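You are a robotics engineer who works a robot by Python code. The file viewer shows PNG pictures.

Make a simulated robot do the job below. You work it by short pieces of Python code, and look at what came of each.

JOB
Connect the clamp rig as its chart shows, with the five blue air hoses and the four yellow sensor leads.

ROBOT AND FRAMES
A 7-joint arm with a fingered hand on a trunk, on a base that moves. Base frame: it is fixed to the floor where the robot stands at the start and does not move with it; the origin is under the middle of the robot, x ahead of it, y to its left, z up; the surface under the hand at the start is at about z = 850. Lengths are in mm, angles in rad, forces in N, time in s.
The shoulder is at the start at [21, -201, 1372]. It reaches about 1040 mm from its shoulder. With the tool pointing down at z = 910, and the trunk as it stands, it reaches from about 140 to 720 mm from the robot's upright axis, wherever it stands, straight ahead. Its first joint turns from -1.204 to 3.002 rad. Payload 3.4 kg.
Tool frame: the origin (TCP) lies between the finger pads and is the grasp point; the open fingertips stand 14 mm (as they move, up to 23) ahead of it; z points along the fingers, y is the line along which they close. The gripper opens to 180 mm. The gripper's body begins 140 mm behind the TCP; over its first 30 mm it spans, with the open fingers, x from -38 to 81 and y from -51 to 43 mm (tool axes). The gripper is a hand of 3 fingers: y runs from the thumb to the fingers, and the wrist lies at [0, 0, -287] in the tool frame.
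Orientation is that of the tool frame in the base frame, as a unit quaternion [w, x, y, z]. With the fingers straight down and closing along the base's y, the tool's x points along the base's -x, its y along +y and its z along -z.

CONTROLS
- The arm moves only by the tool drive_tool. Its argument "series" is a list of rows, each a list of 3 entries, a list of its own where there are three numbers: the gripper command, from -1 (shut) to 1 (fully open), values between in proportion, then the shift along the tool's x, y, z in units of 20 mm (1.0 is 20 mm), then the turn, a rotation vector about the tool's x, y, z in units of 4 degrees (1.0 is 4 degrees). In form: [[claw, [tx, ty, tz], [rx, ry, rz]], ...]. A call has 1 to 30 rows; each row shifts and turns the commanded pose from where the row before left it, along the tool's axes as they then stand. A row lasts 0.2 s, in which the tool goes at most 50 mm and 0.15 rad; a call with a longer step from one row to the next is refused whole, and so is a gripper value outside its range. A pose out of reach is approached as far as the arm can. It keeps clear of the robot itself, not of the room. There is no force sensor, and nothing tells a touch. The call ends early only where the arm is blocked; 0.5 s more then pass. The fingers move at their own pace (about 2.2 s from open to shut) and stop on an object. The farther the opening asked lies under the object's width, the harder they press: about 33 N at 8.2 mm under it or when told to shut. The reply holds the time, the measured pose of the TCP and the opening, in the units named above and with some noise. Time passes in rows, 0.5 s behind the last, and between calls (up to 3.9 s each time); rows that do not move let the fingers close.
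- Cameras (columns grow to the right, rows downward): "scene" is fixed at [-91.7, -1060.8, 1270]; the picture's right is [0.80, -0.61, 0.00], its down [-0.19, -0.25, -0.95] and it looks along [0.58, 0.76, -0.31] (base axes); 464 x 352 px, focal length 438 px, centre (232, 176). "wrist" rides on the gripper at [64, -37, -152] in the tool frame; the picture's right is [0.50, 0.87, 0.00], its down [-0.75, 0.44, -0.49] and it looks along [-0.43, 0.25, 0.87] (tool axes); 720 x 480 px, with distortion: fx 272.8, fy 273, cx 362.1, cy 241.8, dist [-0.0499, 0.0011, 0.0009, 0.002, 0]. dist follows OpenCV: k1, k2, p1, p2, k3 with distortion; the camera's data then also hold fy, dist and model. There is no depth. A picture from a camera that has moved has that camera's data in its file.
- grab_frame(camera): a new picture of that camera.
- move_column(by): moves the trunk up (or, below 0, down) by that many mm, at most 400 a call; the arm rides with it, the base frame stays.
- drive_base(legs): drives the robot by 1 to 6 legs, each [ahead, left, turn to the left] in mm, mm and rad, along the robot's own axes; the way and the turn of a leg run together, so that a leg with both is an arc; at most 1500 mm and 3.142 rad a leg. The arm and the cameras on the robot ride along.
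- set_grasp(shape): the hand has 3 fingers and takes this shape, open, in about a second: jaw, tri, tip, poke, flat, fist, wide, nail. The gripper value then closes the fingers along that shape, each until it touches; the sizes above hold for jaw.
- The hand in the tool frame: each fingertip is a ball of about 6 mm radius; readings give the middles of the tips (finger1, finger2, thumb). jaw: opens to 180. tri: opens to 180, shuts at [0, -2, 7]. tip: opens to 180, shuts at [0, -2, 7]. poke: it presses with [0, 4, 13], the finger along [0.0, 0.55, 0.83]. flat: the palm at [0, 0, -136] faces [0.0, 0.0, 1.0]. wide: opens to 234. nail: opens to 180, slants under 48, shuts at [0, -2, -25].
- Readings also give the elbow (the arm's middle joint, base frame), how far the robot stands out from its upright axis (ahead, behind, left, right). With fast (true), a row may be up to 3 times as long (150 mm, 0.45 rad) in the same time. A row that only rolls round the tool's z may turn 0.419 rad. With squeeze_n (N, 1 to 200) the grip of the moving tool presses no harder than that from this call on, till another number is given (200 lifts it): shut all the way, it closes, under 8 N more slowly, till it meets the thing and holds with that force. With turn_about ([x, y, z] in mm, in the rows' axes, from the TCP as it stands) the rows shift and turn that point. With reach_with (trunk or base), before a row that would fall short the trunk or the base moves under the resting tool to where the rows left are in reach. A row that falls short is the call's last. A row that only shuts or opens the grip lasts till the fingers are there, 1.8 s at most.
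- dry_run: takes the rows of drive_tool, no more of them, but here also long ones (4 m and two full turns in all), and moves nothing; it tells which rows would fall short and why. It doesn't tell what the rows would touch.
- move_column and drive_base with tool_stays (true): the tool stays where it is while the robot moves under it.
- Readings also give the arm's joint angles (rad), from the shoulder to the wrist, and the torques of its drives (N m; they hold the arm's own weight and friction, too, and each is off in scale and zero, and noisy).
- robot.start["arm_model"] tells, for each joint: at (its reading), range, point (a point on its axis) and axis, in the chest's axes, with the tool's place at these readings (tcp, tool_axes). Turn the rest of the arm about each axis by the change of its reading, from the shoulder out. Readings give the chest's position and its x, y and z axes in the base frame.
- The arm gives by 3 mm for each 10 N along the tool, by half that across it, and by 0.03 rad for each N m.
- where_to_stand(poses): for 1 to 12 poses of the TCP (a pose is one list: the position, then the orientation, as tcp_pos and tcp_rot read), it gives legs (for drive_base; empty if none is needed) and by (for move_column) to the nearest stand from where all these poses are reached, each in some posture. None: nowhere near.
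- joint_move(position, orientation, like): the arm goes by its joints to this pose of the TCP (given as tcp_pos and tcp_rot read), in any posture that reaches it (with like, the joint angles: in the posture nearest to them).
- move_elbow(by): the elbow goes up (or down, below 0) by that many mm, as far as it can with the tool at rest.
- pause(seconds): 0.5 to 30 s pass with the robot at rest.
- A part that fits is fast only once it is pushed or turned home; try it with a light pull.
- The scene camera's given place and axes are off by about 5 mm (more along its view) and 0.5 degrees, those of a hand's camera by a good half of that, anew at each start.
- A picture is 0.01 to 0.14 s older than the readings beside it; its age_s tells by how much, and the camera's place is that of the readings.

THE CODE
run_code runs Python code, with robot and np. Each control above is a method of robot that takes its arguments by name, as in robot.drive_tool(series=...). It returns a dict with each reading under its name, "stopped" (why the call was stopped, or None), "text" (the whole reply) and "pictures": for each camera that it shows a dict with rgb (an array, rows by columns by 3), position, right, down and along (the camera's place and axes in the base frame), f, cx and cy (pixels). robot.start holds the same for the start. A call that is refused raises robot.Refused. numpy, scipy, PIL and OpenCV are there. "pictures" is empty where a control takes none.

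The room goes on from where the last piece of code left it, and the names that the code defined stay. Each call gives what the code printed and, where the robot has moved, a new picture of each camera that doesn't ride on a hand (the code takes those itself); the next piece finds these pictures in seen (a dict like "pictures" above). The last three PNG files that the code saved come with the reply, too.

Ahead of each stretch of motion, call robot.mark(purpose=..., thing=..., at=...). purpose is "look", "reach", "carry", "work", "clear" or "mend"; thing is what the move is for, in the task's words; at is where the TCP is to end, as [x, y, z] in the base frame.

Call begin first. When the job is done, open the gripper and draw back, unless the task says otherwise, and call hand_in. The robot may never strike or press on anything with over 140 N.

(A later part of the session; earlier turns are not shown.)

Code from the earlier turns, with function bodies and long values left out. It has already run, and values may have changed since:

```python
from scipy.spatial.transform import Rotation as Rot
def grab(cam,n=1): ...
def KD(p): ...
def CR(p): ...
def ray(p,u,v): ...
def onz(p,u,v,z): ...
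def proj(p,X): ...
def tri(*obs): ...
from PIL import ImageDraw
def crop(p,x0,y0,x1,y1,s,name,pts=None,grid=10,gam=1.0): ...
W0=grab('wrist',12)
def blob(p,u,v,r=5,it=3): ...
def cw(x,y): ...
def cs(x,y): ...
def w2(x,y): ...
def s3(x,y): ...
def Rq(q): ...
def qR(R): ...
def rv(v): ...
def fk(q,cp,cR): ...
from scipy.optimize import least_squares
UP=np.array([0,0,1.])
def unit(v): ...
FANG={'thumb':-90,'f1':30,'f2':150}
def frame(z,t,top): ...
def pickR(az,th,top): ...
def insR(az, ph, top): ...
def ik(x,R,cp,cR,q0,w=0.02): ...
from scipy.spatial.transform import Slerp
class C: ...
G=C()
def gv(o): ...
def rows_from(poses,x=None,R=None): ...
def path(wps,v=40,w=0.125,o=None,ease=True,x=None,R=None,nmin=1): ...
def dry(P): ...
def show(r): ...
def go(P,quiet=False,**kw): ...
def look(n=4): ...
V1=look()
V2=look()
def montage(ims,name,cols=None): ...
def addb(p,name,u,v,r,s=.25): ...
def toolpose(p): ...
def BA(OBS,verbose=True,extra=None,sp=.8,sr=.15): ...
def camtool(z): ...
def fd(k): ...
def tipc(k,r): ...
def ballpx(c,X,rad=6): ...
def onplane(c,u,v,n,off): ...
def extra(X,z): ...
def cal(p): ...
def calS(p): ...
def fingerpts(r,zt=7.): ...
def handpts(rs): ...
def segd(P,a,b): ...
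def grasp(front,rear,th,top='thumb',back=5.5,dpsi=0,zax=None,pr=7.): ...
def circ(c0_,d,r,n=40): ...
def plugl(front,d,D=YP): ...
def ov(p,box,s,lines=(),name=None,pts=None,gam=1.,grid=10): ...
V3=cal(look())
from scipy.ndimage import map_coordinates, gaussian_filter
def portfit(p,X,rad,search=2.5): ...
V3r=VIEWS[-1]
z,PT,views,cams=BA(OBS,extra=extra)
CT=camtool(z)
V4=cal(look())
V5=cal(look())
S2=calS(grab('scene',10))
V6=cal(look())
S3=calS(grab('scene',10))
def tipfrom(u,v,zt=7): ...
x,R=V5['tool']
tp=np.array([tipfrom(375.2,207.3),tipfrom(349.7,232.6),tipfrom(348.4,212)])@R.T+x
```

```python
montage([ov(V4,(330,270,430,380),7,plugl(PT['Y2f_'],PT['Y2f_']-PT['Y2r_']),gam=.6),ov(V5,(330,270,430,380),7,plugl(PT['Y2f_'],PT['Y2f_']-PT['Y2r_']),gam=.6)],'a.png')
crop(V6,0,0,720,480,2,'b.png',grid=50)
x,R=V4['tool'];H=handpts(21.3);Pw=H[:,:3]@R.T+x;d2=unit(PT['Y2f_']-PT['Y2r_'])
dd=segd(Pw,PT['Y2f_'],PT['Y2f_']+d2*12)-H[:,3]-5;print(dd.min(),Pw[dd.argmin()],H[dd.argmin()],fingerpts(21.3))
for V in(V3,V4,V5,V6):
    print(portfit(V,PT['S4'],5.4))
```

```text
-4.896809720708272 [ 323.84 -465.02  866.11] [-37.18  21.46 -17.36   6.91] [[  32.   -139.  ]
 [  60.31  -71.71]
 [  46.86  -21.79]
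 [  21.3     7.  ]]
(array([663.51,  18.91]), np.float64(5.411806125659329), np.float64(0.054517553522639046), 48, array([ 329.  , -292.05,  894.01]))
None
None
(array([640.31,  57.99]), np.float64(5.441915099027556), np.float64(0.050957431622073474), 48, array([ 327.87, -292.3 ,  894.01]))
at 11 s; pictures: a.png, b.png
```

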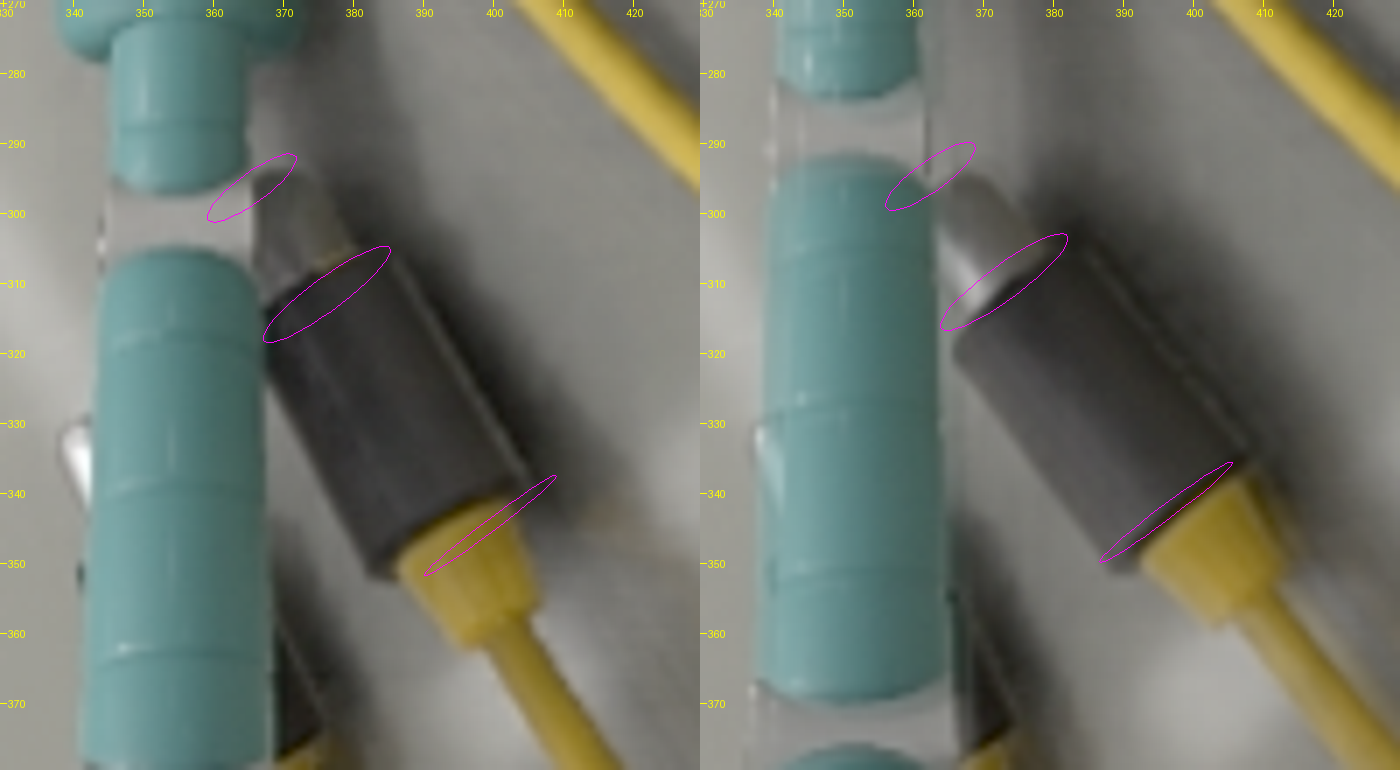

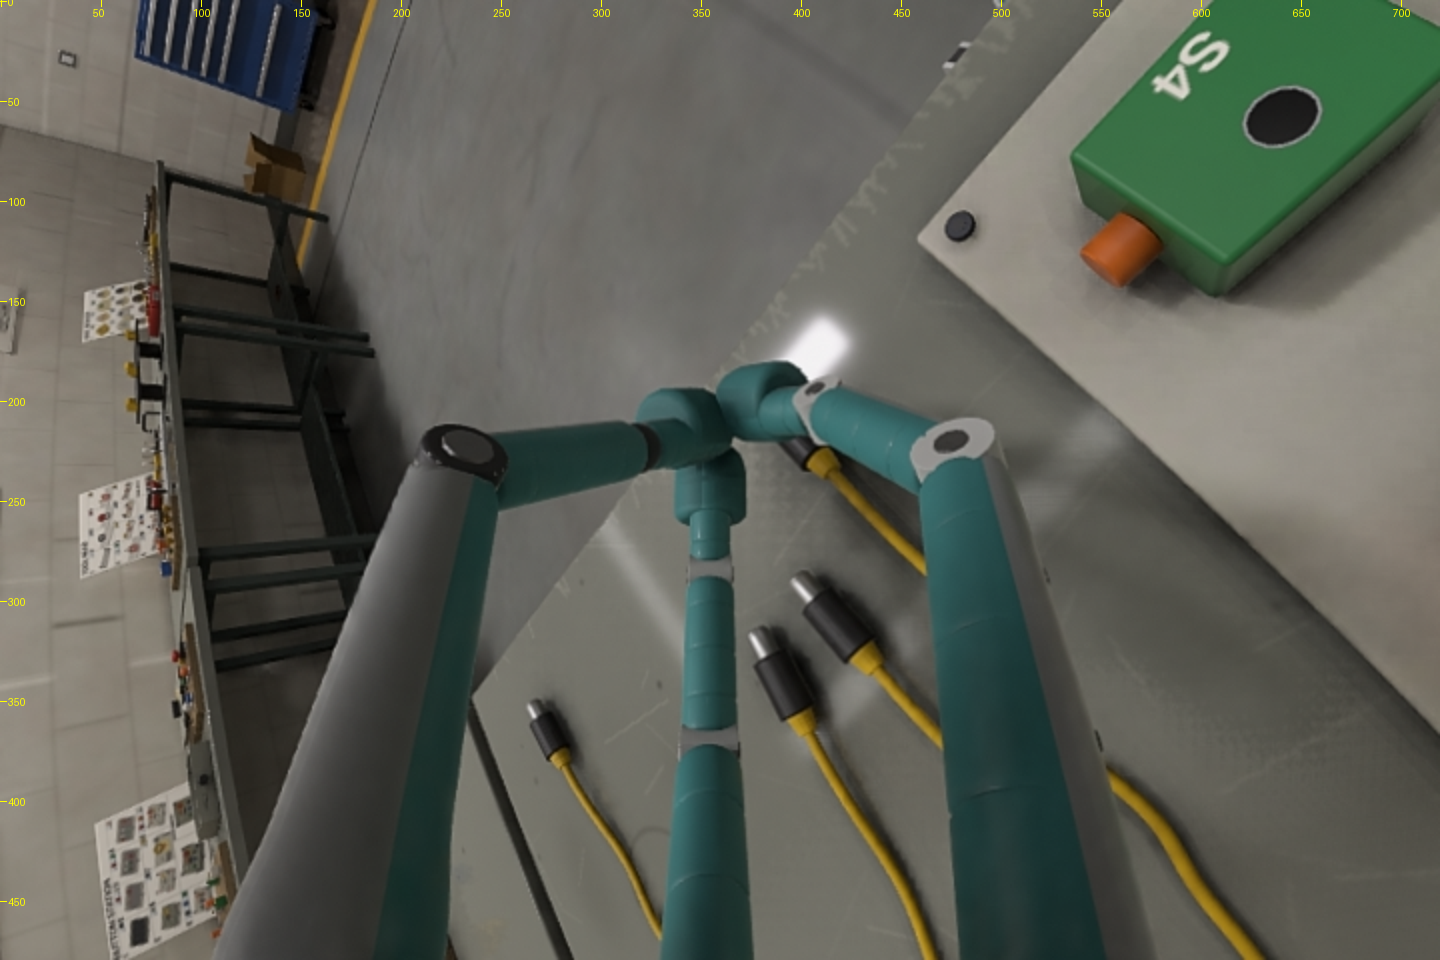

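```python
montage([ov(V6,(385,270,455,350),8,plugl(PT['Y2f_']-UP*3,PT['Y2f_']-PT['Y2r_']),gam=.6),ov(V6,(375,195,445,275),8,plugl(PT['Y1f_']-UP*3,PT['Y1f_']-PT['Y1r_']),gam=.6)],'a.png')
for th in(43,46,50):
  for dp in(4,10,15,20):
    X,R=grasp(PT['Y1f_'],PT['Y1r_'],th,dpsi=dp,back=5);out=[]
    for r_ in(20,15.5):
        H=handpts(r_);Pw=H[:,:3]@R.T+X;Pw[:,2]+=859.5-.6-Pw[41,2]
        out.append(min((segd(Pw,PT['Y2f_'],PT['Y2f_']+d2*8)-H[:,3]-5).min(),(segd(Pw,PT['Y2f_']-d2*3,PT['Y2r_'])-H[:,3]-7).min()))
    print(th,dp,np.array(out))
```

```text
43 4 [-2.37 -2.24]
43 10 [-2.49 -1.6 ]
43 15 [-1.26  0.38]
43 20 [-0.1   2.29]
46 4 [-0.89 -0.66]
46 10 [-1.17 -0.29]
46 15 [0.09 1.43]
46 20 [1.01 3.25]
50 4 [1.09 1.47]
50 10 [0.62 1.53]
50 15 [1.54 2.9 ]
50 20 [2.6  4.65]
at 11 s; pictures: a.png
```

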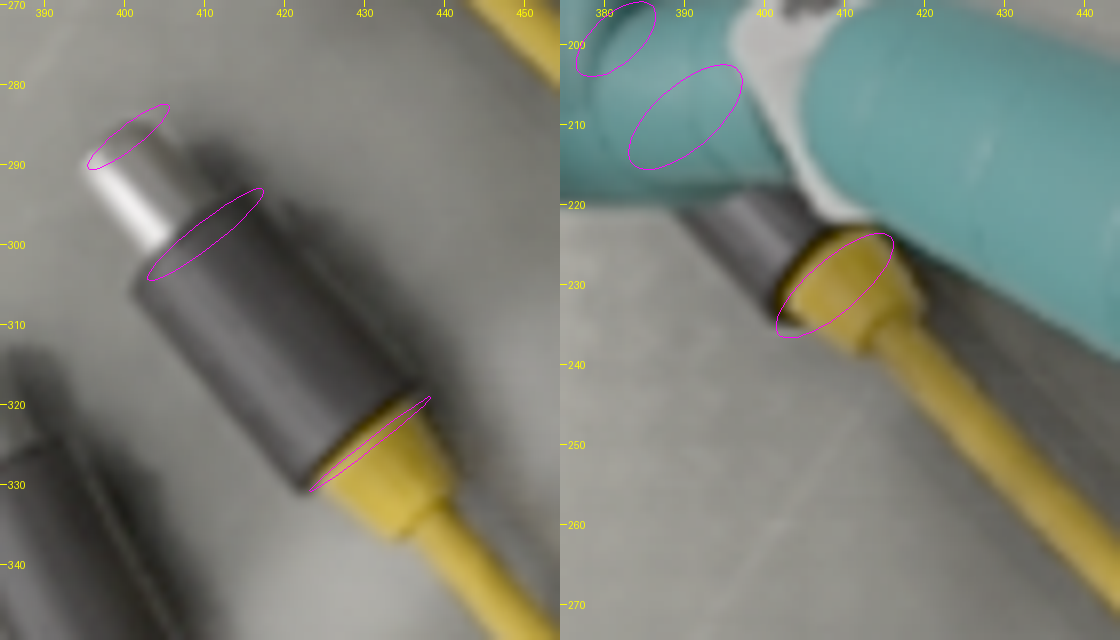

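```python
robot.mark(purpose='mend',thing='yellow sensor lead (first), near plug',at=[291,-430,864])
x6=V6['tool'][0];rr=onz(V6,407.3,229.0,856.3);print(rr,PT['Y1r_'],x6-G.x)
rear=np.array([296.0,-430.2,856.3]);front=rear+unit(PT['Y1f_']-PT['Y1r_'])*24
Xg,Rg=grasp(front,rear,46,dpsi=3,back=5.5);off=np.array([-1.,-1.2,1.7]);Xg=Xg-off-UP*1.2;print(Xg)
P=[(G.x-UP*3,G.R,28.),(G.x-UP*8,G.R,28.)]
P+=path([(Xg+UP*12,Rg),(Xg,Rg)],v=9,o=28,x=P[-1][0],R=G.R)
go(P);V7=cal(look())
go([(G.x,G.R,10.)],squeeze_n=200);V8=cal(look())
montage([crop(V7,310,160,420,300,6,None,gam=.7),crop(V8,310,160,420,300,6,None,gam=.7)],'a.png')
print(G.last['joint torques'],G.log[-2][3]['joint torques'])
```

```text
[ 295.71 -431.1   856.3 ] [ 297.08 -430.67  859.49] [-1.74 -0.8   0.87]
[ 290.82 -429.5   863.8 ]
t 13.7 stop None tcp [ 291.1 -428.6  866.3] err [0.28 0.9  2.5 ] rot err [-0.01  0.11  0.04] open 27.8
  tips [[18.2, 6.3, 6.1], [-18.4, 6.9, 6.9], [0.0, -20.3, 7.6]] q [1.382, 1.035, -2.073, 1.707, 1.773, -1.59, 0.508]
t 15.1 stop None tcp [ 287.9 -429.7  867. ] err [-2.92 -0.2   3.2 ] rot err [-0.    0.45  0.11] open 15.8
  tips [[6.3, -5.5, 1.4], [-6.7, -6.6, 2.6], [-0.1, -2.5, 1.0]] q [1.381, 1.035, -2.073, 1.707, 1.777, -1.593, 0.506]
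[14.23, 0.01, 7.17, -0.28, -1.31, 2.42, -0.13] [12.64, 1.48, 5.65, 0.96, -0.32, 0.78, -0.1]
at 15 s; pictures: scene, a.png
```

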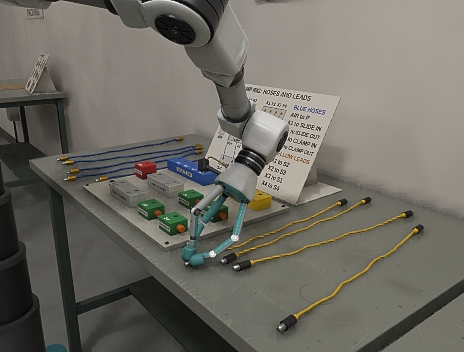

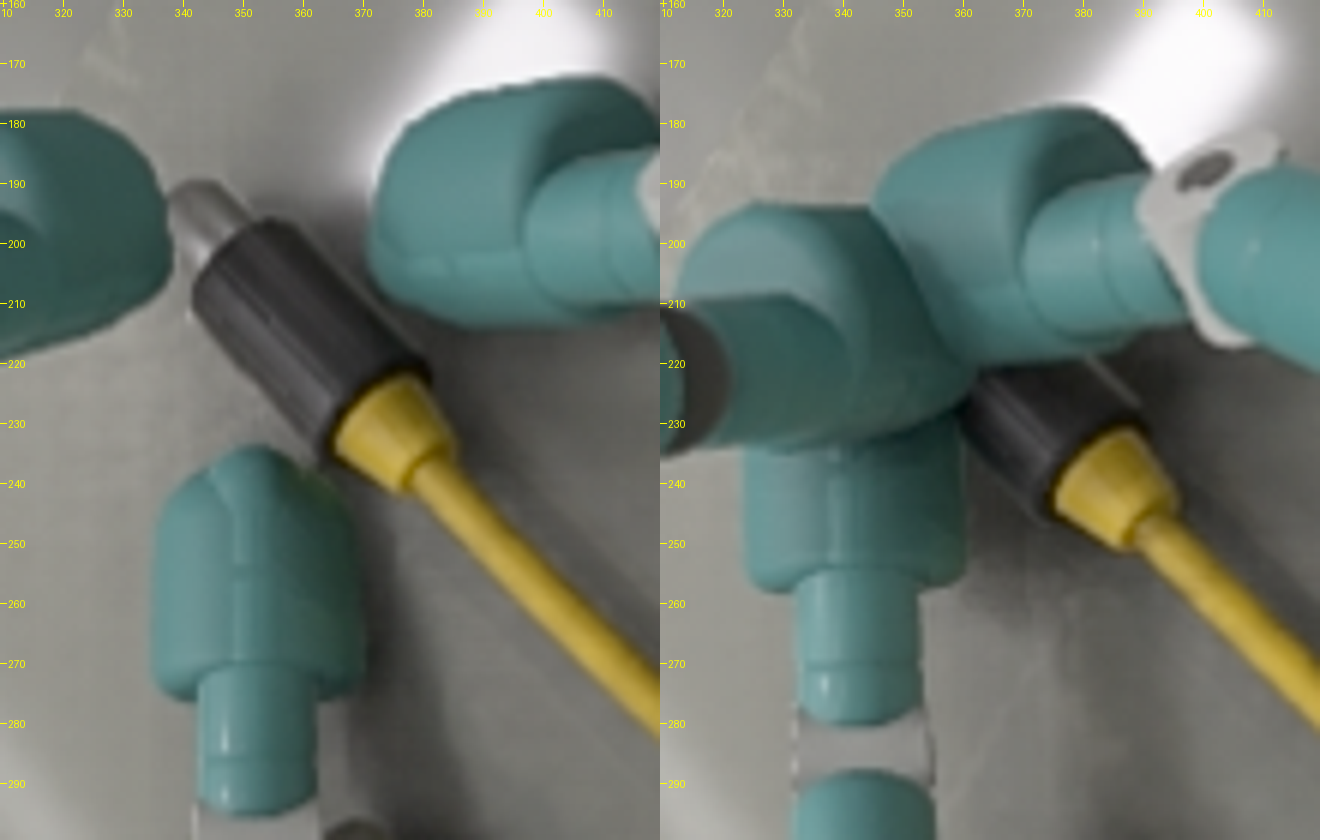

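```python
S4_=calS(grab('scene',12));x,R=V8['tool'];tp=V8['tips']@R.T+x;print(x,tp)
x7,R7=V7['tool'];print(x7,V7['tips']@R7.T+x7)
ov(S4_,(165,225,235,285),16,[],'a.png',pts=proj(S4_,tp),gam=.7)
montage([crop(V7,325,175,405,255,10,None,gam=.6),crop(V7,340,270,420,350,10,None,gam=.6)],'b.png')
print(G.last['text'])
print(robot.dry_run(series=[[gv(10),[0,0,0],[0,0,0]]])['text'])
```

```text
[ 286.8  -428.48  868.69] [[ 281.14 -422.85  871.55]
 [ 281.18 -435.95  871.49]
 [ 284.35 -428.89  869.74]]
[ 291.63 -430.87  866.59] [[ 289.56 -412.8   857.81]
 [ 294.14 -449.11  856.85]
 [ 271.93 -433.42  875.27]]
time_s: 15.1
tcp_pos: [287.9, -429.7, 867.0]
tcp_rot: [-0.25, 0.611, 0.696, -0.284]
opening: 15.8
shape: jaw
fingertips: [[6.3, -5.5, 1.4], [-6.7, -6.6, 2.6], [-0.1, -2.5, 1.0]]
joint angles: [1.381, 1.035, -2.073, 1.707, 1.777, -1.593, 0.506]
joint torques: [14.23, 0.01, 7.17, -0.28, -1.31, 2.42, -0.13]
elbow: [237.5, -517.1, 1316.4]
joints allow a turn about the tool's z of: [2.443, -3.491]
trunk travel left (down, up): [-477.0, 65.0]
robot x, y, heading: [-0.9, 1.3, 0.003]
stands out: [551.0, 255.0, 238.0, 604.0]
chest position: [1.6, -5.7, 1373.0]
chest axes: [[1.0, -0.0001, -0.0032], [0.0002, 1.0, 0.0043], [0.0032, -0.0043, 1.0]]
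every row is in reach
fingertips at the last pose, as now bent (base frame): [[284.0, -425.0, 867.0], [285.0, -438.0, 867.0], [288.0, -431.0, 865.0]]
at 15 s; pictures: scene, a.png, b.png
```

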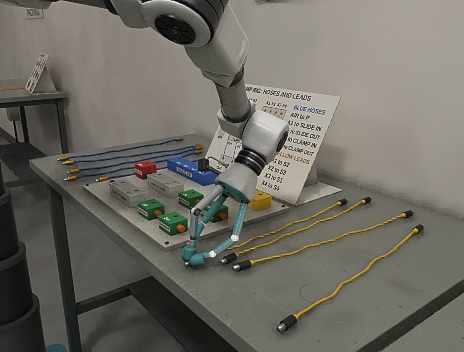

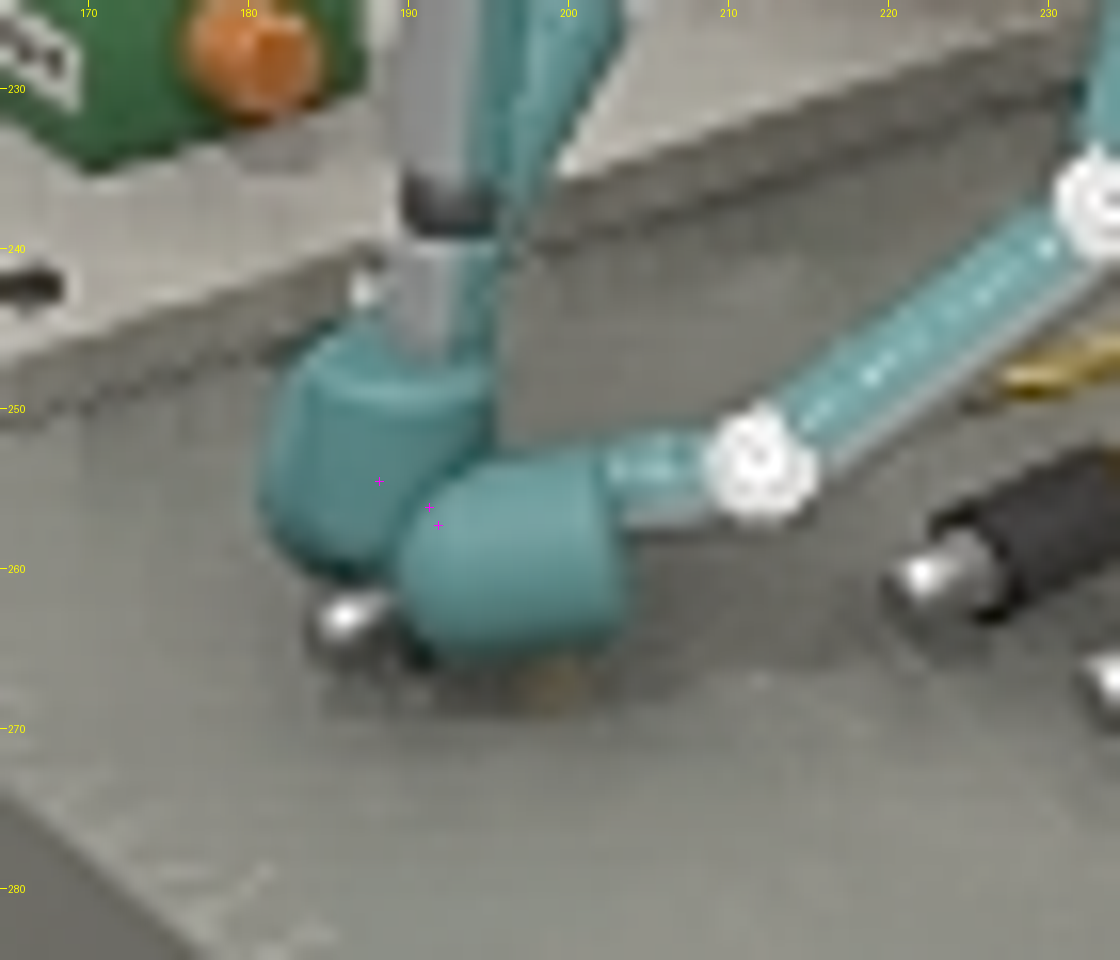

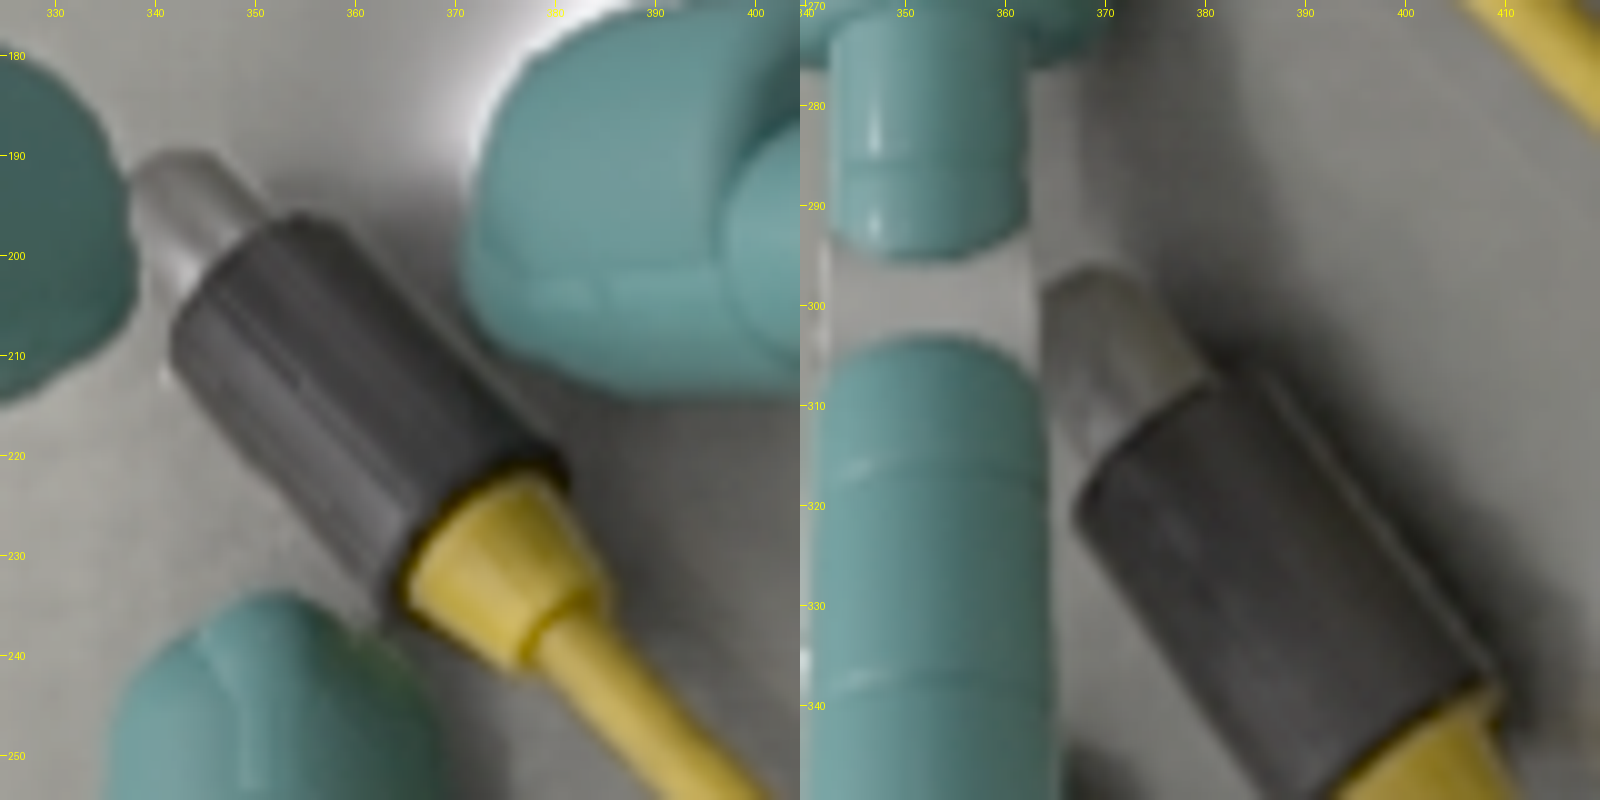

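```python
go([(G.x+[1,0,1],G.R,28.),(G.x+[2.5,0,1],G.R,28.),(G.x+[2.5,0,1],G.R,28.)]);V9=cal(look())
go([(G.x,G.R,0.)],squeeze_n=4);V10=cal(look())
montage([crop(V9,310,160,420,300,6,None,gam=.7),crop(V10,310,160,420,300,6,None,gam=.7)],'a.png')
print(G.last['joint torques'],G.log[-2][3]['joint torques'])
```

```text
t 16.4 stop None tcp [ 292.1 -430.2  868. ] err [-1.22 -0.7   3.2 ] rot err [-0.07  0.37  0.14] open 28.2
  tips [[17.0, 8.0, 5.7], [-17.0, 7.6, 5.7], [-0.2, -20.2, 7.6]] q [1.381, 1.031, -2.072, 1.7, 1.777, -1.595, 0.503]
t 17.4 stop None tcp [ 292.9 -430.2  866.8] err [-0.42 -0.7   2.  ] rot err [0.09 0.23 0.08] open 13.7
  tips [[12.0, 5.5, 6.8], [-11.4, 4.5, 7.4], [-0.3, -12.0, 6.7]] q [1.381, 1.03, -2.07, 1.698, 1.775, -1.593, 0.503]
[14.71, 2.32, 6.38, 1.3, -0.45, 0.04, -0.07] [15.47, 0.75, 6.91, 0.55, -0.89, 0.97, -0.14]
at 17 s; pictures: scene, a.png
```

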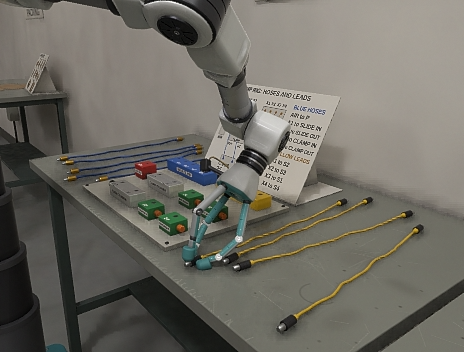

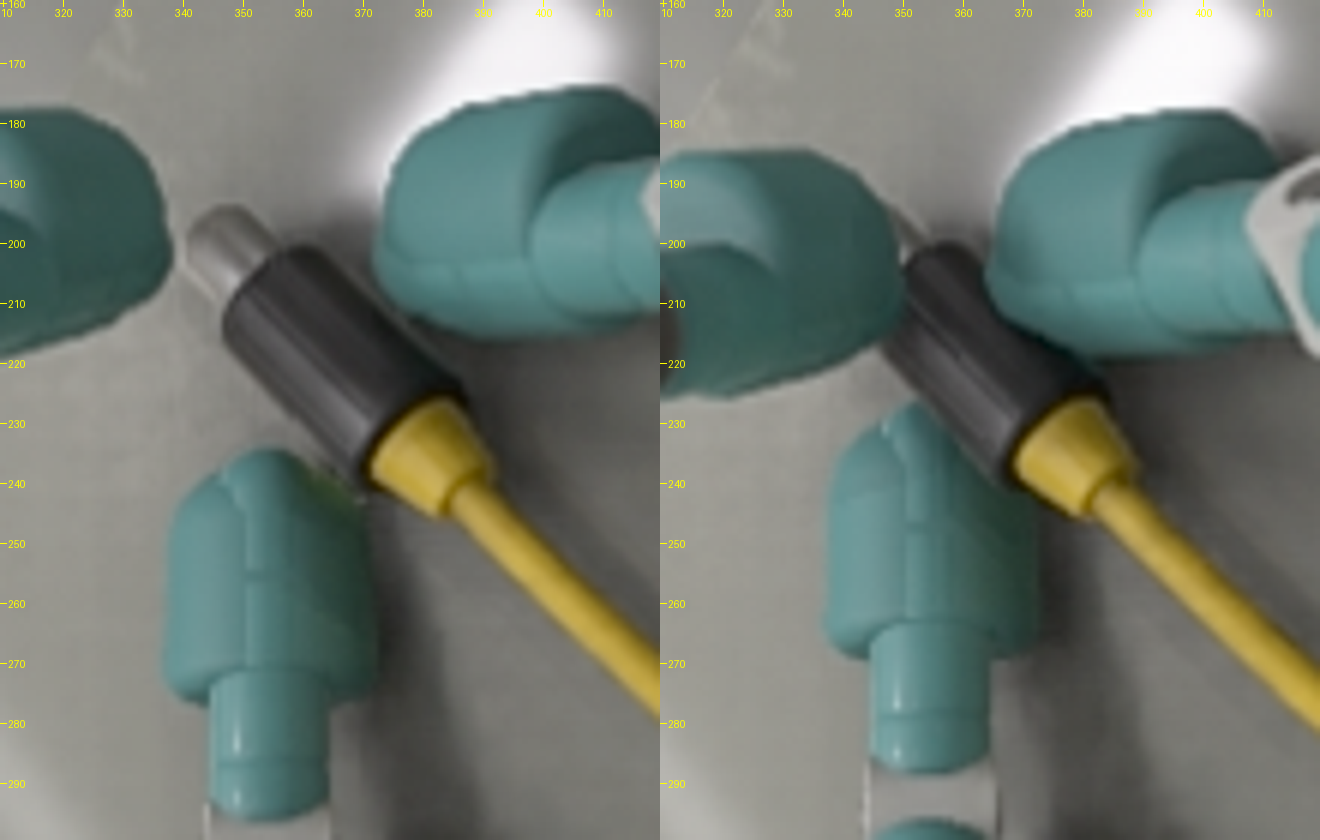

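```python
robot.mark(purpose='carry',thing='yellow sensor lead (first) to S4',at=[329,-292,925])
go([(G.x+UP*h,G.R,0.) for h in(4,10,18,26,32)])
V11=cal(look());S5=calS(grab('scene',10))
montage([crop(V10,310,160,420,300,6,None,gam=.7),crop(V11,310,160,420,300,6,None,gam=.7)],'a.png')
crop(S5,160,195,260,275,12,'b.png',gam=.8)
```

```text
t 19.1 stop None tcp [ 292.8 -431.1  897.5] err [-0.52 -1.6   0.7 ] rot err [-0.01  0.11  0.04] open 12.2
  tips [[12.4, 6.2, 7.2], [-12.4, 5.5, 7.0], [0.2, -9.7, 7.3]] q [1.431, 1.079, -2.049, 1.763, 1.785, -1.653, 0.525]
at 19 s; pictures: scene, a.png, b.png
```

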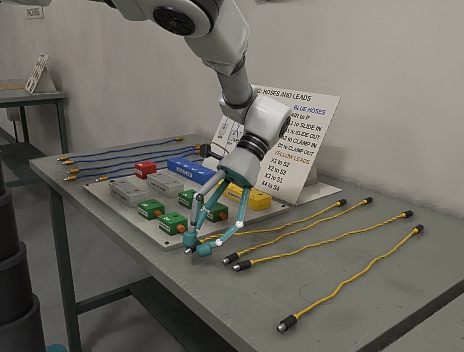

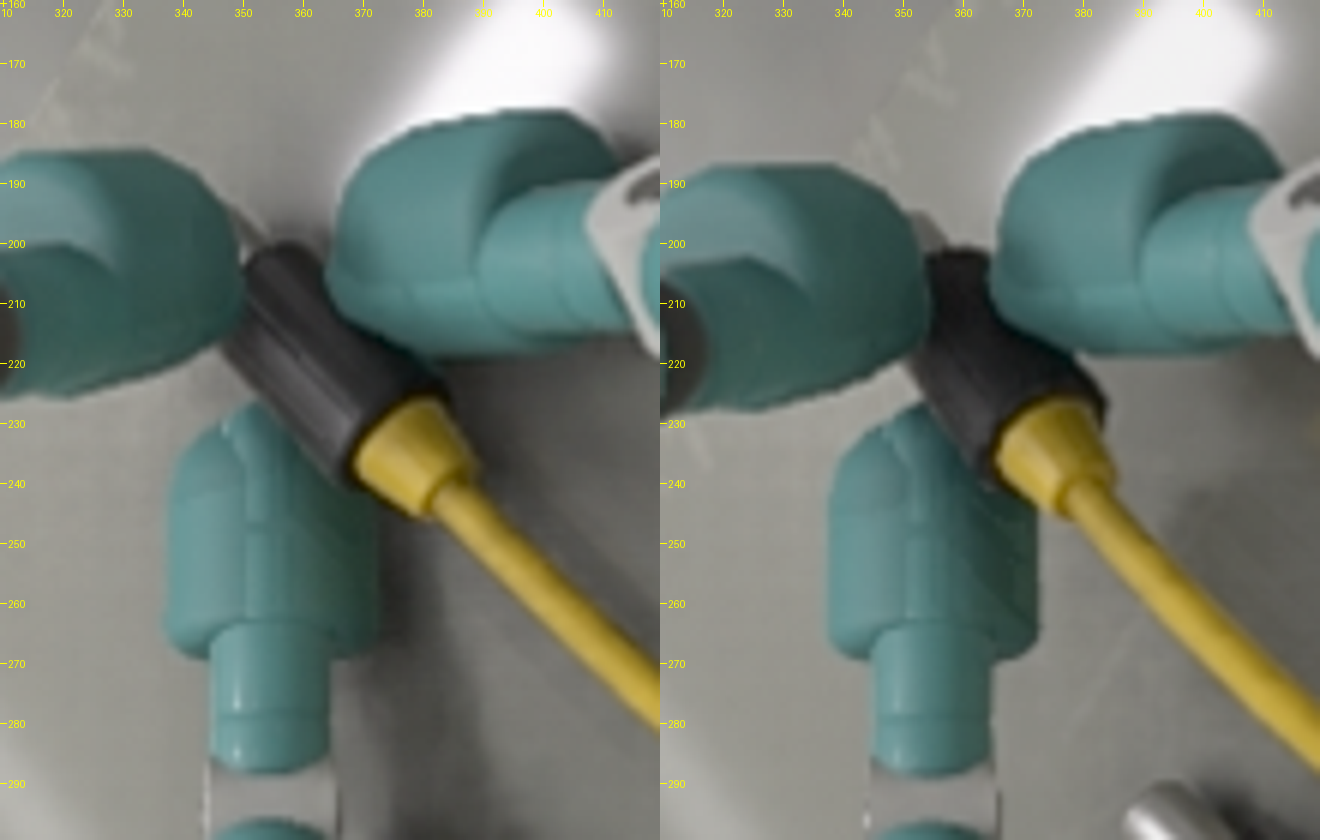

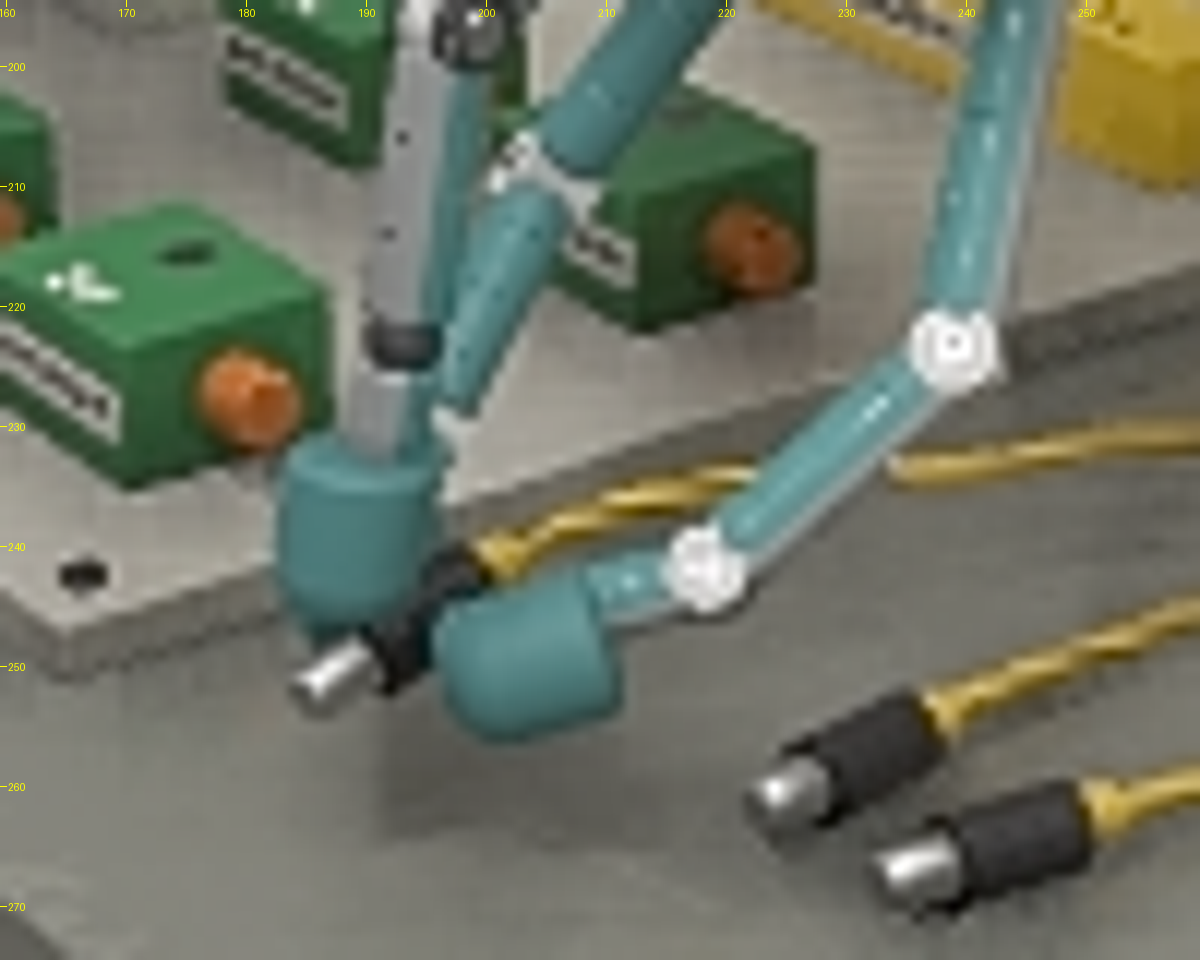

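```python
from scipy.ndimage import binary_dilation
YP=dict(r=6.5,L=24.,pr=4.6,pL=11.,ch=1.,c0=5.3,c1=3.6,cL=8.,kind='y')
def prof(D,s):
    r=np.zeros_like(s)
    m=(s>=-D['L'])&(s<=0);r[m]=D['r']
    m=(s>0)&(s<=D['pL']);r[m]=np.minimum(D['pr'],D['pr']-D['ch']+(D['pL']-s[m]))
    m=(s<-D['L'])&(s>=-D['L']-D['cL']);r[m]=D['c0']+(D['c1']-D['c0'])*(-D['L']-s[m])/D['cL']
    m=(s<-D['L']-D['cL'])&(s>-D['L']-D['cL']-10);r[m]=2.2
    return r
def edgepts(o,F,d,D):
    """edge samples: (s, r, angle, type) ; angle measured from the direction to the camera"""
    v=o-F;ax=v@d;rho=np.linalg.norm(v-ax*d);E=[]
    def side(s0,s1,r0,r1,n,ty):
        for t in np.linspace(0,1,n):
            s=s0+(s1-s0)*t;r=r0+(r1-r0)*t;k=(r1-r0)/(s1-s0);c=(r+k*(ax-s))/rho
            if abs(c)<1:
                for sg in(1,-1):E.append((s,r,sg*np.arccos(c),ty,0,k))
    side(-D['L']+1.5,-1.5,D['r'],D['r'],14,0);side(1.5,D['pL']-2,D['pr'],D['pr'],6,1);side(-D['L']-D['cL']+1,-D['L']-1.5,D['c1']+(D['c0']-D['c1'])/D['cL'],D['c0']-1.5*(D['c0']-D['c1'])/D['cL'],5,2)
    front=ax>0
    for a in np.radians(np.arange(-80,81,10)):
        if not front:
            E.append((0,D['r'],a,0,1,0));E.append((D['pL']-D['ch']*.5,D['pr']-D['ch']*.3,a,1,1,0));E.append((-D['L'],D['c0'],a,2,1,0))
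            if ax<-D['L'] and abs(a)>.9:E.append((-D['L'],D['r'],a+np.pi,0,-1,0))
        else:
            E.append((-D['L'],D['r'],a,0,-1,0));E.append((D['pL']-D['ch']*.5,D['pr']-D['ch']*.3,a+np.pi,1,1,0));E.append((0,D['pr'],a,0,1,0))
    return np.array(E)
def epos(o,F,d,E):
    v=o-F;a=unit(v-(v@d)*d);b=np.cross(d,a);rad=np.outer(np.cos(E[:,2]),a)+np.outer(np.sin(E[:,2]),b)
    return F+np.outer(E[:,0],d)+E[:,1:2]*rad,rad
def teal(p):
    a=p['rgb'].astype(float);m=(a[...,1]>a[...,0]*1.22+2)&(a[...,2]>a[...,0]*1.2+2)&(a[...,2]>.78*a[...,1])&(a[...,2]<1.15*a[...,1]);return m
def chans(p,D):
    a=p['rgb'].astype(float)
    if D['kind']=='y': return [np.sqrt(a.max(2))*12,np.sqrt(a.mean(2))*12,-((a[...,0]+a[...,1])/2-a[...,2])]
    return [-(a[...,0]-a[...,2])/(a.sum(2)+60)*300,np.sqrt(a.mean(2))*12,-(a[...,2]-a[...,0])/(a.sum(2)+60)*300]
def measure(p,F,d,D,rng):
    o=np.array(p['position']);E=edgepts(o,F,d,D);P,rad=epos(o,F,d,E)
    w=(o-P);w/=np.linalg.norm(w,axis=1)[:,None];vis=np.ones(len(P),bool)
    for t in np.arange(1,40,.7):
        Q=P+w*t-F;s=Q@d;vis&=~(np.linalg.norm(Q-np.outer(s,d),axis=1)<prof(D,s)-.25)
    u=proj(p,P);tan=np.where((E[:,4]==0)[:,None],d+rad*E[:,5:6],np.cross(d,rad));t2=proj(p,P+tan*.1)-u;n=np.c_[t2[:,1],-t2[:,0]];n/=np.linalg.norm(n,axis=1)[:,None]+1e-9
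    outw=np.where((E[:,4]==0)[:,None],rad,E[:,4:5]*d);n*=np.sign(((proj(p,P+outw*.1)-u)*n).sum(1))[:,None]
    if '_c' not in p or p['_c'][0]!=D['kind']:p['_c']=(D['kind'],chans(p,D),binary_dilation(teal(p),iterations=1).astype(float))
    _,ch,tm=p['_c'];ks=np.arange(-rng-.5,rng+.51,.25);out=[]
    for i in np.where(vis)[0]:
        q=u[i]+ks[:,None]*n[i];ty=int(E[i,3]);v=map_coordinates(ch[ty],q.T[::-1],order=1,mode='nearest')
        g=v[4:]-v[:-4]
        if ty==1:g=np.abs(g)
        kk=ks[2:-2];j=np.argmax(g*(1-.3*np.abs(kk)/rng))
        if g[j]<(9 if ty!=1 else 7) or j==0 or j==len(g)-1:continue
        lo,hi=max(j-3,0),min(j+4,len(g));ww=np.maximum(g[lo:hi]-.6*g[j],0);k=(ww*kk[lo:hi]).sum()/ww.sum();q=u[i]+k*n[i]
        if map_coordinates(tm,(q+np.array([-1,0,1])[:,None]*n[i]).T[::-1],order=0,mode='nearest').max()>0:continue
        out.append((i,q,n[i],min(g[j]/20,1)))
    I=[a[0] for a in out];return I,np.array([a[1] for a in out]),np.array([a[2] for a in out]),np.array([a[3] for a in out])
def fitplug(ps,F,d,D,prior=None,free=(),rngs=(3,2.5,2,1.5,1.5),sp=8,sd=.3):
    F0=np.array(F,float);d0=unit(d);a=unit(np.cross(d0,[.3,.5,.81]));b=np.cross(d0,a);z=np.r_[np.zeros(5),[D[k] for k in free]]
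    def un(z):
        DD=dict(D);DD.update(zip(free,z[5:]));return F0+z[:3],unit(d0+a*z[3]+b*z[4]),DD
    for rng in rngs:
        Ms=[(p,)+measure(p,*un(z),rng)+(len(edgepts(np.array(p['position']),*un(z))),) for p in ps]
        def f(z):
            F,d,DD=un(z);res=[]
            for p,I,q,n,w,ne in Ms:
                if not len(I):continue
                o=np.array(p['position']);E=edgepts(o,F,d,DD)
                if len(E)!=ne: res.append(np.full(len(I),5.));continue
                P,_=epos(o,F,d,E[I]);res.append(((proj(p,P)-q)*n).sum(1)*w/.4)
            res+=[z[:3]/sp,z[3:5]/sd]
            if prior:res.append(np.atleast_1d(prior(F,d)))
            return np.concatenate(res)
        s=least_squares(f,z,loss='cauchy',f_scale=1.5,x_scale=np.r_[1,1,1,.05,.05,np.ones(len(free))]);z=s.x
    F,d,DD=un(z);cov=np.linalg.pinv(s.jac.T@s.jac)
    return dict(F=F,d=d,D=DD,M=Ms,rms=np.sqrt(np.mean(s.fun**2))*.4,sd=np.sqrt(np.diag(cov)),n=[len(m[1]) for m in Ms])
def showfit(fit,k=0,s=10,half=36,gam=.7,extra=()):
    p=fit['M'][k][0];F,d,D=fit['F'],fit['d'],fit['D'];c=proj(p,F-d*8)[0];box=(c[0]-half,c[1]-half,c[0]+half,c[1]+half)
    L=[circ(F,d,D['r']),circ(F-d*D['L'],d,D['r']),circ(F+d*D['pL'],d,D['pr']-D['ch']),circ(F-d*(D['L']+D['cL']),d,D['c1'])]+list(extra)
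    im=ov(p,box,s,L,gam=gam);dr=ImageDraw.Draw(im);x0,y0=[int(round(t)) for t in box[:2]]
    for q in fit['M'][k][2]:
        X,Y=(q-[x0,y0]+.5)*s;dr.ellipse([X-1.5,Y-1.5,X+1.5,Y+1.5],fill=(0,255,0))
    return im
ims=[]
for V,fp,rp in[(V7,(349.5,203.5),(372.5,228.5)),(V9,(354.5,208.5),(378.5,232.5)),(V6,(408.5,300),(429.5,324.5))]:
    F_=onz(V,*fp,858);r_=onz(V,*rp,858)
    ft=fitplug([V],F_,F_-r_,YP,prior=lambda F,d:[(F[2]-858)/.1,d[2]/.005],free=('r','L','pr','pL','c0','c1'));print(ft['F'],ft['d'],{k:round(float(v),2) for k,v in ft['D'].items() if k!='kind'},ft['rms'],ft['n']);ims.append(showfit(ft,s=8))
montage(ims,'a.png')
```

```text
[ 275.23 -431.88  858.  ] [-1.   -0.09 -0.  ] {'r': 7.27, 'L': 23.54, 'pr': 4.84, 'pL': 11.74, 'ch': 1.0, 'c0': 5.26, 'c1': 3.93, 'cL': 8.0} 0.1616543918419057 [89]
[ 277.98 -430.83  858.  ] [-0.99 -0.13 -0.  ] {'r': 7.3, 'L': 23.57, 'pr': 5.17, 'pL': 11.77, 'ch': 1.0, 'c0': 5.33, 'c1': 3.84, 'cL': 8.0} 0.16208337610222323 [94]
[ 338.12 -464.44  858.  ] [-0.99 -0.12  0.  ] {'r': 7.62, 'L': 23.79, 'pr': 3.85, 'pL': 12.58, 'ch': 1.0, 'c0': 5.07, 'c1': 3.85, 'cL': 8.0} 0.19051409415321263 [86]
at 19 s; pictures: a.png
```

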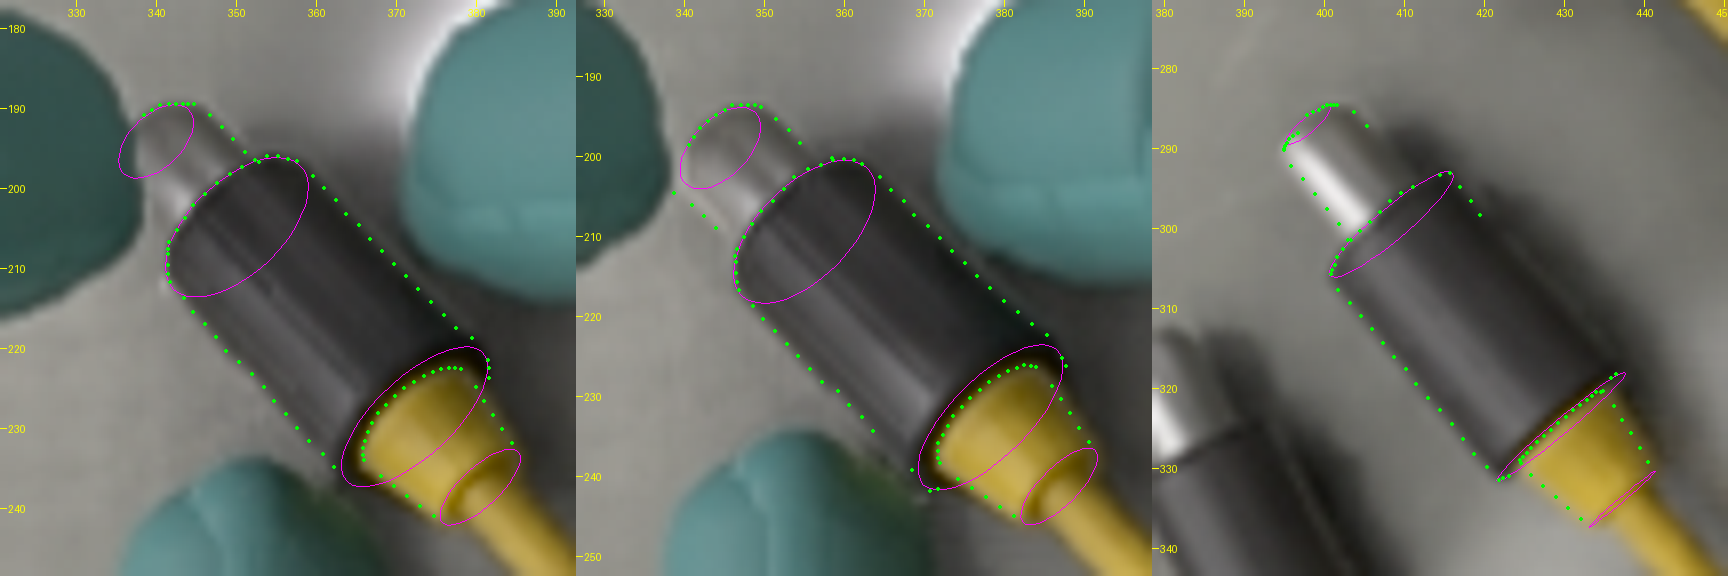

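```python
cB={id(v):c for c,v in zip(cams,views)}
YP=dict(r=7.3,L=23.7,pr=5.,pL=11.8,ch=1.,c0=5.3,c1=3.9,cL=8.,kind='y')
ims=[]
for nm,vs in[('Y2',[V1,V2,V3r,W0]),('Y3',[V1,V2,W0]),('Y4',[V2,V3r,W0])]:
    ft=fitplug([cB[id(v)] for v in vs],PT[nm+'f_'],PT[nm+'f_']-PT[nm+'r_'],YP,free=('r','L','pL'),rngs=(2,1.5,1.5));print(nm,ft['F'],ft['d'],{k:round(float(v),2) for k,v in ft['D'].items() if k!='kind'},ft['rms'],ft['n'])
def intool(p):
    q=dict(p);q.pop('_c',None);q.update({k:CT[k] for k in('position','right','down','along')});return q
def tipdist(F,d,tips):
    e=np.array(tips)-F;s=e@d;e=e-np.outer(s,d);return s,np.linalg.norm(e,axis=1),e
for V,th,fp in[(V10,46,(354.5,208.5)),(V11,30,(357,210))]:
    d=np.array([0,-np.sin(np.radians(th)),np.cos(np.radians(th))]);F_=onz(CT,*fp,18)
    ft=fitplug([intool(V)],F_,d,YP);print(ft['F'],ft['d'],np.degrees(np.arccos(ft['d'][2])),ft['sd'],ft['rms'],ft['n'],*tipdist(ft['F'],ft['d'],V['tips']),sep='\n');ims.append(showfit(ft,s=8))
x,R=V11['tool'];ims.append(ov(S5,(175,225,215,265),14,plugl(x+R@ft['F'],R@ft['d'],YP),pts=proj(S5,V11['tips']@R.T+x)))
montage(ims,'a.png')
```

```text
Y2 [ 338.36 -464.14  858.57] [-1.   -0.09 -0.01] {'r': 7.43, 'L': 23.8, 'pr': 5.0, 'pL': 11.94, 'ch': 1.0, 'c0': 5.3, 'c1': 3.9, 'cL': 8.0} 0.24658381810373303 [78, 97, 78, 73]
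Y3 [ 344.26 -498.08  858.58] [-1.    0.08 -0.02] {'r': 7.38, 'L': 23.83, 'pr': 5.0, 'pL': 12.09, 'ch': 1.0, 'c0': 5.3, 'c1': 3.9, 'cL': 8.0} 0.19668313211319313 [62, 86, 71]
Y4 [ 293.28 -674.05  859.23] [-0.99 -0.15 -0.01] {'r': 7.47, 'L': 23.43, 'pr': 5.0, 'pL': 11.74, 'ch': 1.0, 'c0': 5.3, 'c1': 3.9, 'cL': 8.0} 0.29751194321102326 [101, 103, 84]
[ 0.62 -3.59 14.68]
[ 0.01 -0.71  0.7 ]
45.26655323082799
[0.37 0.24 1.02 0.01 0.01]
0.06648282690381835
[51]
[-11.87 -11.     0.35]
[11.54 11.91 11.63]
[[ 11.51   0.66   0.48]
 [-11.9    0.27   0.47]
 [ -0.93  -8.16  -8.22]]
[ 0.42 -0.84 16.68]
[ 0.01 -0.53  0.85]
32.096339992642484
[0.41 0.27 1.16 0.01 0.01]
0.12318736359996373
[48]
[-11.68 -11.67  -3.24]
[12.1  12.74 12.49]
[[ 12.06   0.83   0.42]
 [-12.74   0.14   0.2 ]
 [ -0.2  -10.58  -6.64]]
at 19 s; pictures: a.png
```

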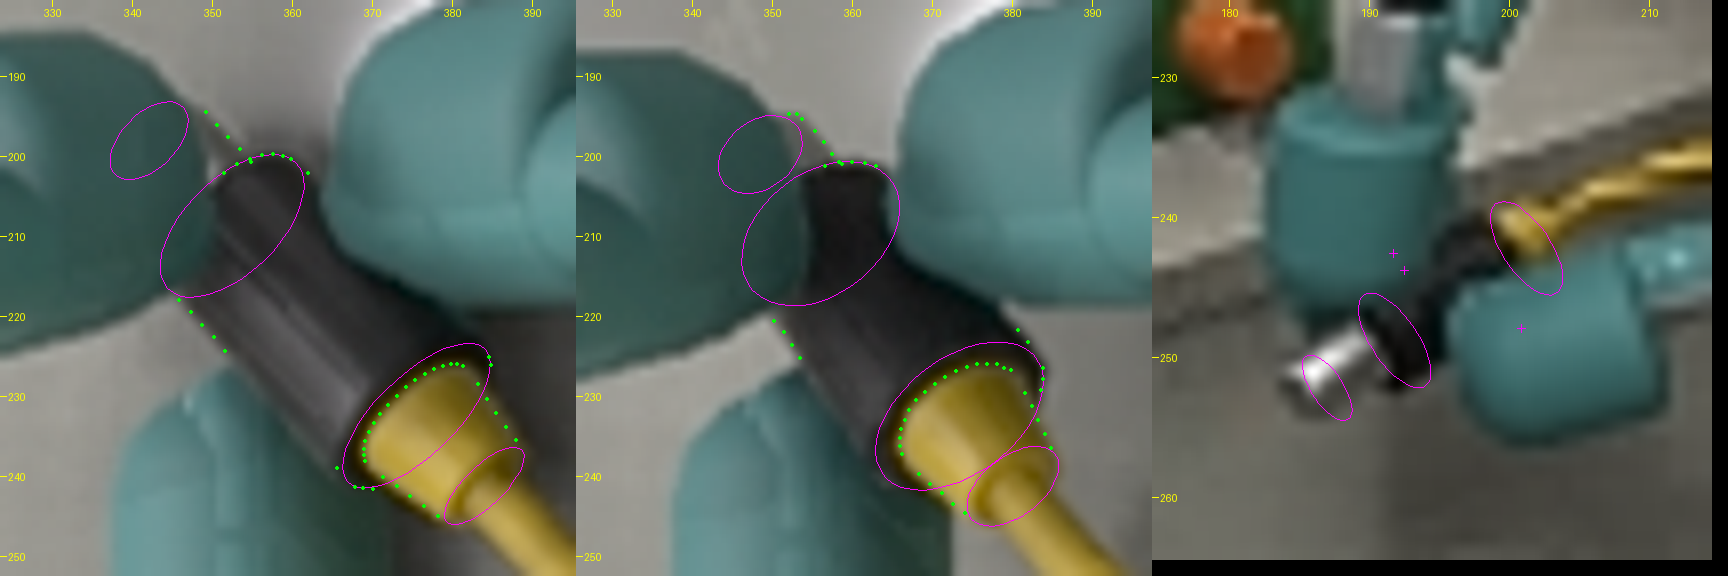

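```python
YP=dict(r=7.45,L=23.9,pr=5.,pL=11.9,ch=1.,c0=5.35,c1=3.9,cL=8.,kind='y')
def tipprior(tips,rr,s=.5): return lambda F,d:(tipdist(F,d,tips)[1]-rr)/s
ft=fitplug([intool(V11)],ft['F'],ft['d'],YP,prior=tipprior(V11['tips'],12.4));print(ft['F'],ft['d'],ft['sd'])
G.F,G.d=ft['F'],ft['d']
def alignR(d_tool,az,top='thumb'):
    """tool rotation with the held plug pointing down and the top finger towards azimuth az"""
    t=fd(top);t=unit(t-(t@d_tool)*d_tool);A=np.array([t,np.cross(d_tool,t),d_tool]).T
    h=np.array([np.cos(np.radians(az)),np.sin(np.radians(az)),0]);B=np.array([h,np.cross(-UP,h),-UP]).T
    return B@A.T
def overport(port,h,R,D=YP): return np.array(port)+UP*h-R@(G.F+G.d*D['pL'])
Ri=alignR(G.d,178);Xi=overport(PT['S4'],14,Ri);print(Xi)
Rm=Slerp([0,1],Rot.from_matrix([G.R,Ri]))(.5).as_matrix()
P=path([(np.array([305,-380,945.]),Rm),(Xi,Ri)],v=25,w=.11,o=0.);print(len(P),dry(P))
go(P)
V12=cal(look());S6=calS(grab('scene',10))
ft=fitplug([intool(V12)],G.F,G.d,YP,prior=tipprior(V12['tips'],12.4));print(ft['F'],ft['d'],ft['sd'],ft['rms'],ft['n'],*tipdist(ft['F'],ft['d'],V12['tips'])[:2])
x,R=V12['tool']
montage([showfit(ft,s=8,half=45),ov(S6,(150,180,210,240),12,plugl(x+R@ft['F'],R@ft['d'],YP)+[circ(PT['S4'],UP,5.4)])],'a.png')
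crop(V12,0,0,720,480,2,'b.png',grid=50)
```

```text
[ 0.15 -0.64 17.39] [ 0.01 -0.53  0.85] [0.25 0.23 0.72 0.01 0.01]
[ 320.2  -291.88  935.03]
14 would fall short: row 9, 14 (row 9: joint 4 at its end (1 is at the shoulder); short by 9.0 mm and 0.087 rad; the last pose is in reach with the trunk moved by 50.0 mm; with reach_with the robot looks for a place from which the rows are in reach)
fingertips at the last pose, as now bent (base frame): [[330.0, -281.0, 932.0], [329.0, -305.0, 932.0], [316.0, -293.0, 924.0]]
t 21.5 stop None tcp [ 310.3 -368.4  944.4] err [ -9.9  -76.52   9.37] rot err [-0.82 30.74  3.1 ] open 11.3
  tips [[12.4, 6.2, 7.2], [-11.5, 6.5, 7.1], [0.2, -9.7, 7.3]] q [1.456, 1.58, -2.009, 2.517, 1.07, -1.274, 0.997]
[ 0.15 -0.58 16.61] [-0.01 -0.58  0.82] [0.28 0.29 0.75 0.01 0.01] 0.21124113507091088 [43] [-11.78 -11.69  -2.32] [12.08 11.83 12.83]
at 22 s; pictures: scene, a.png, b.png
```

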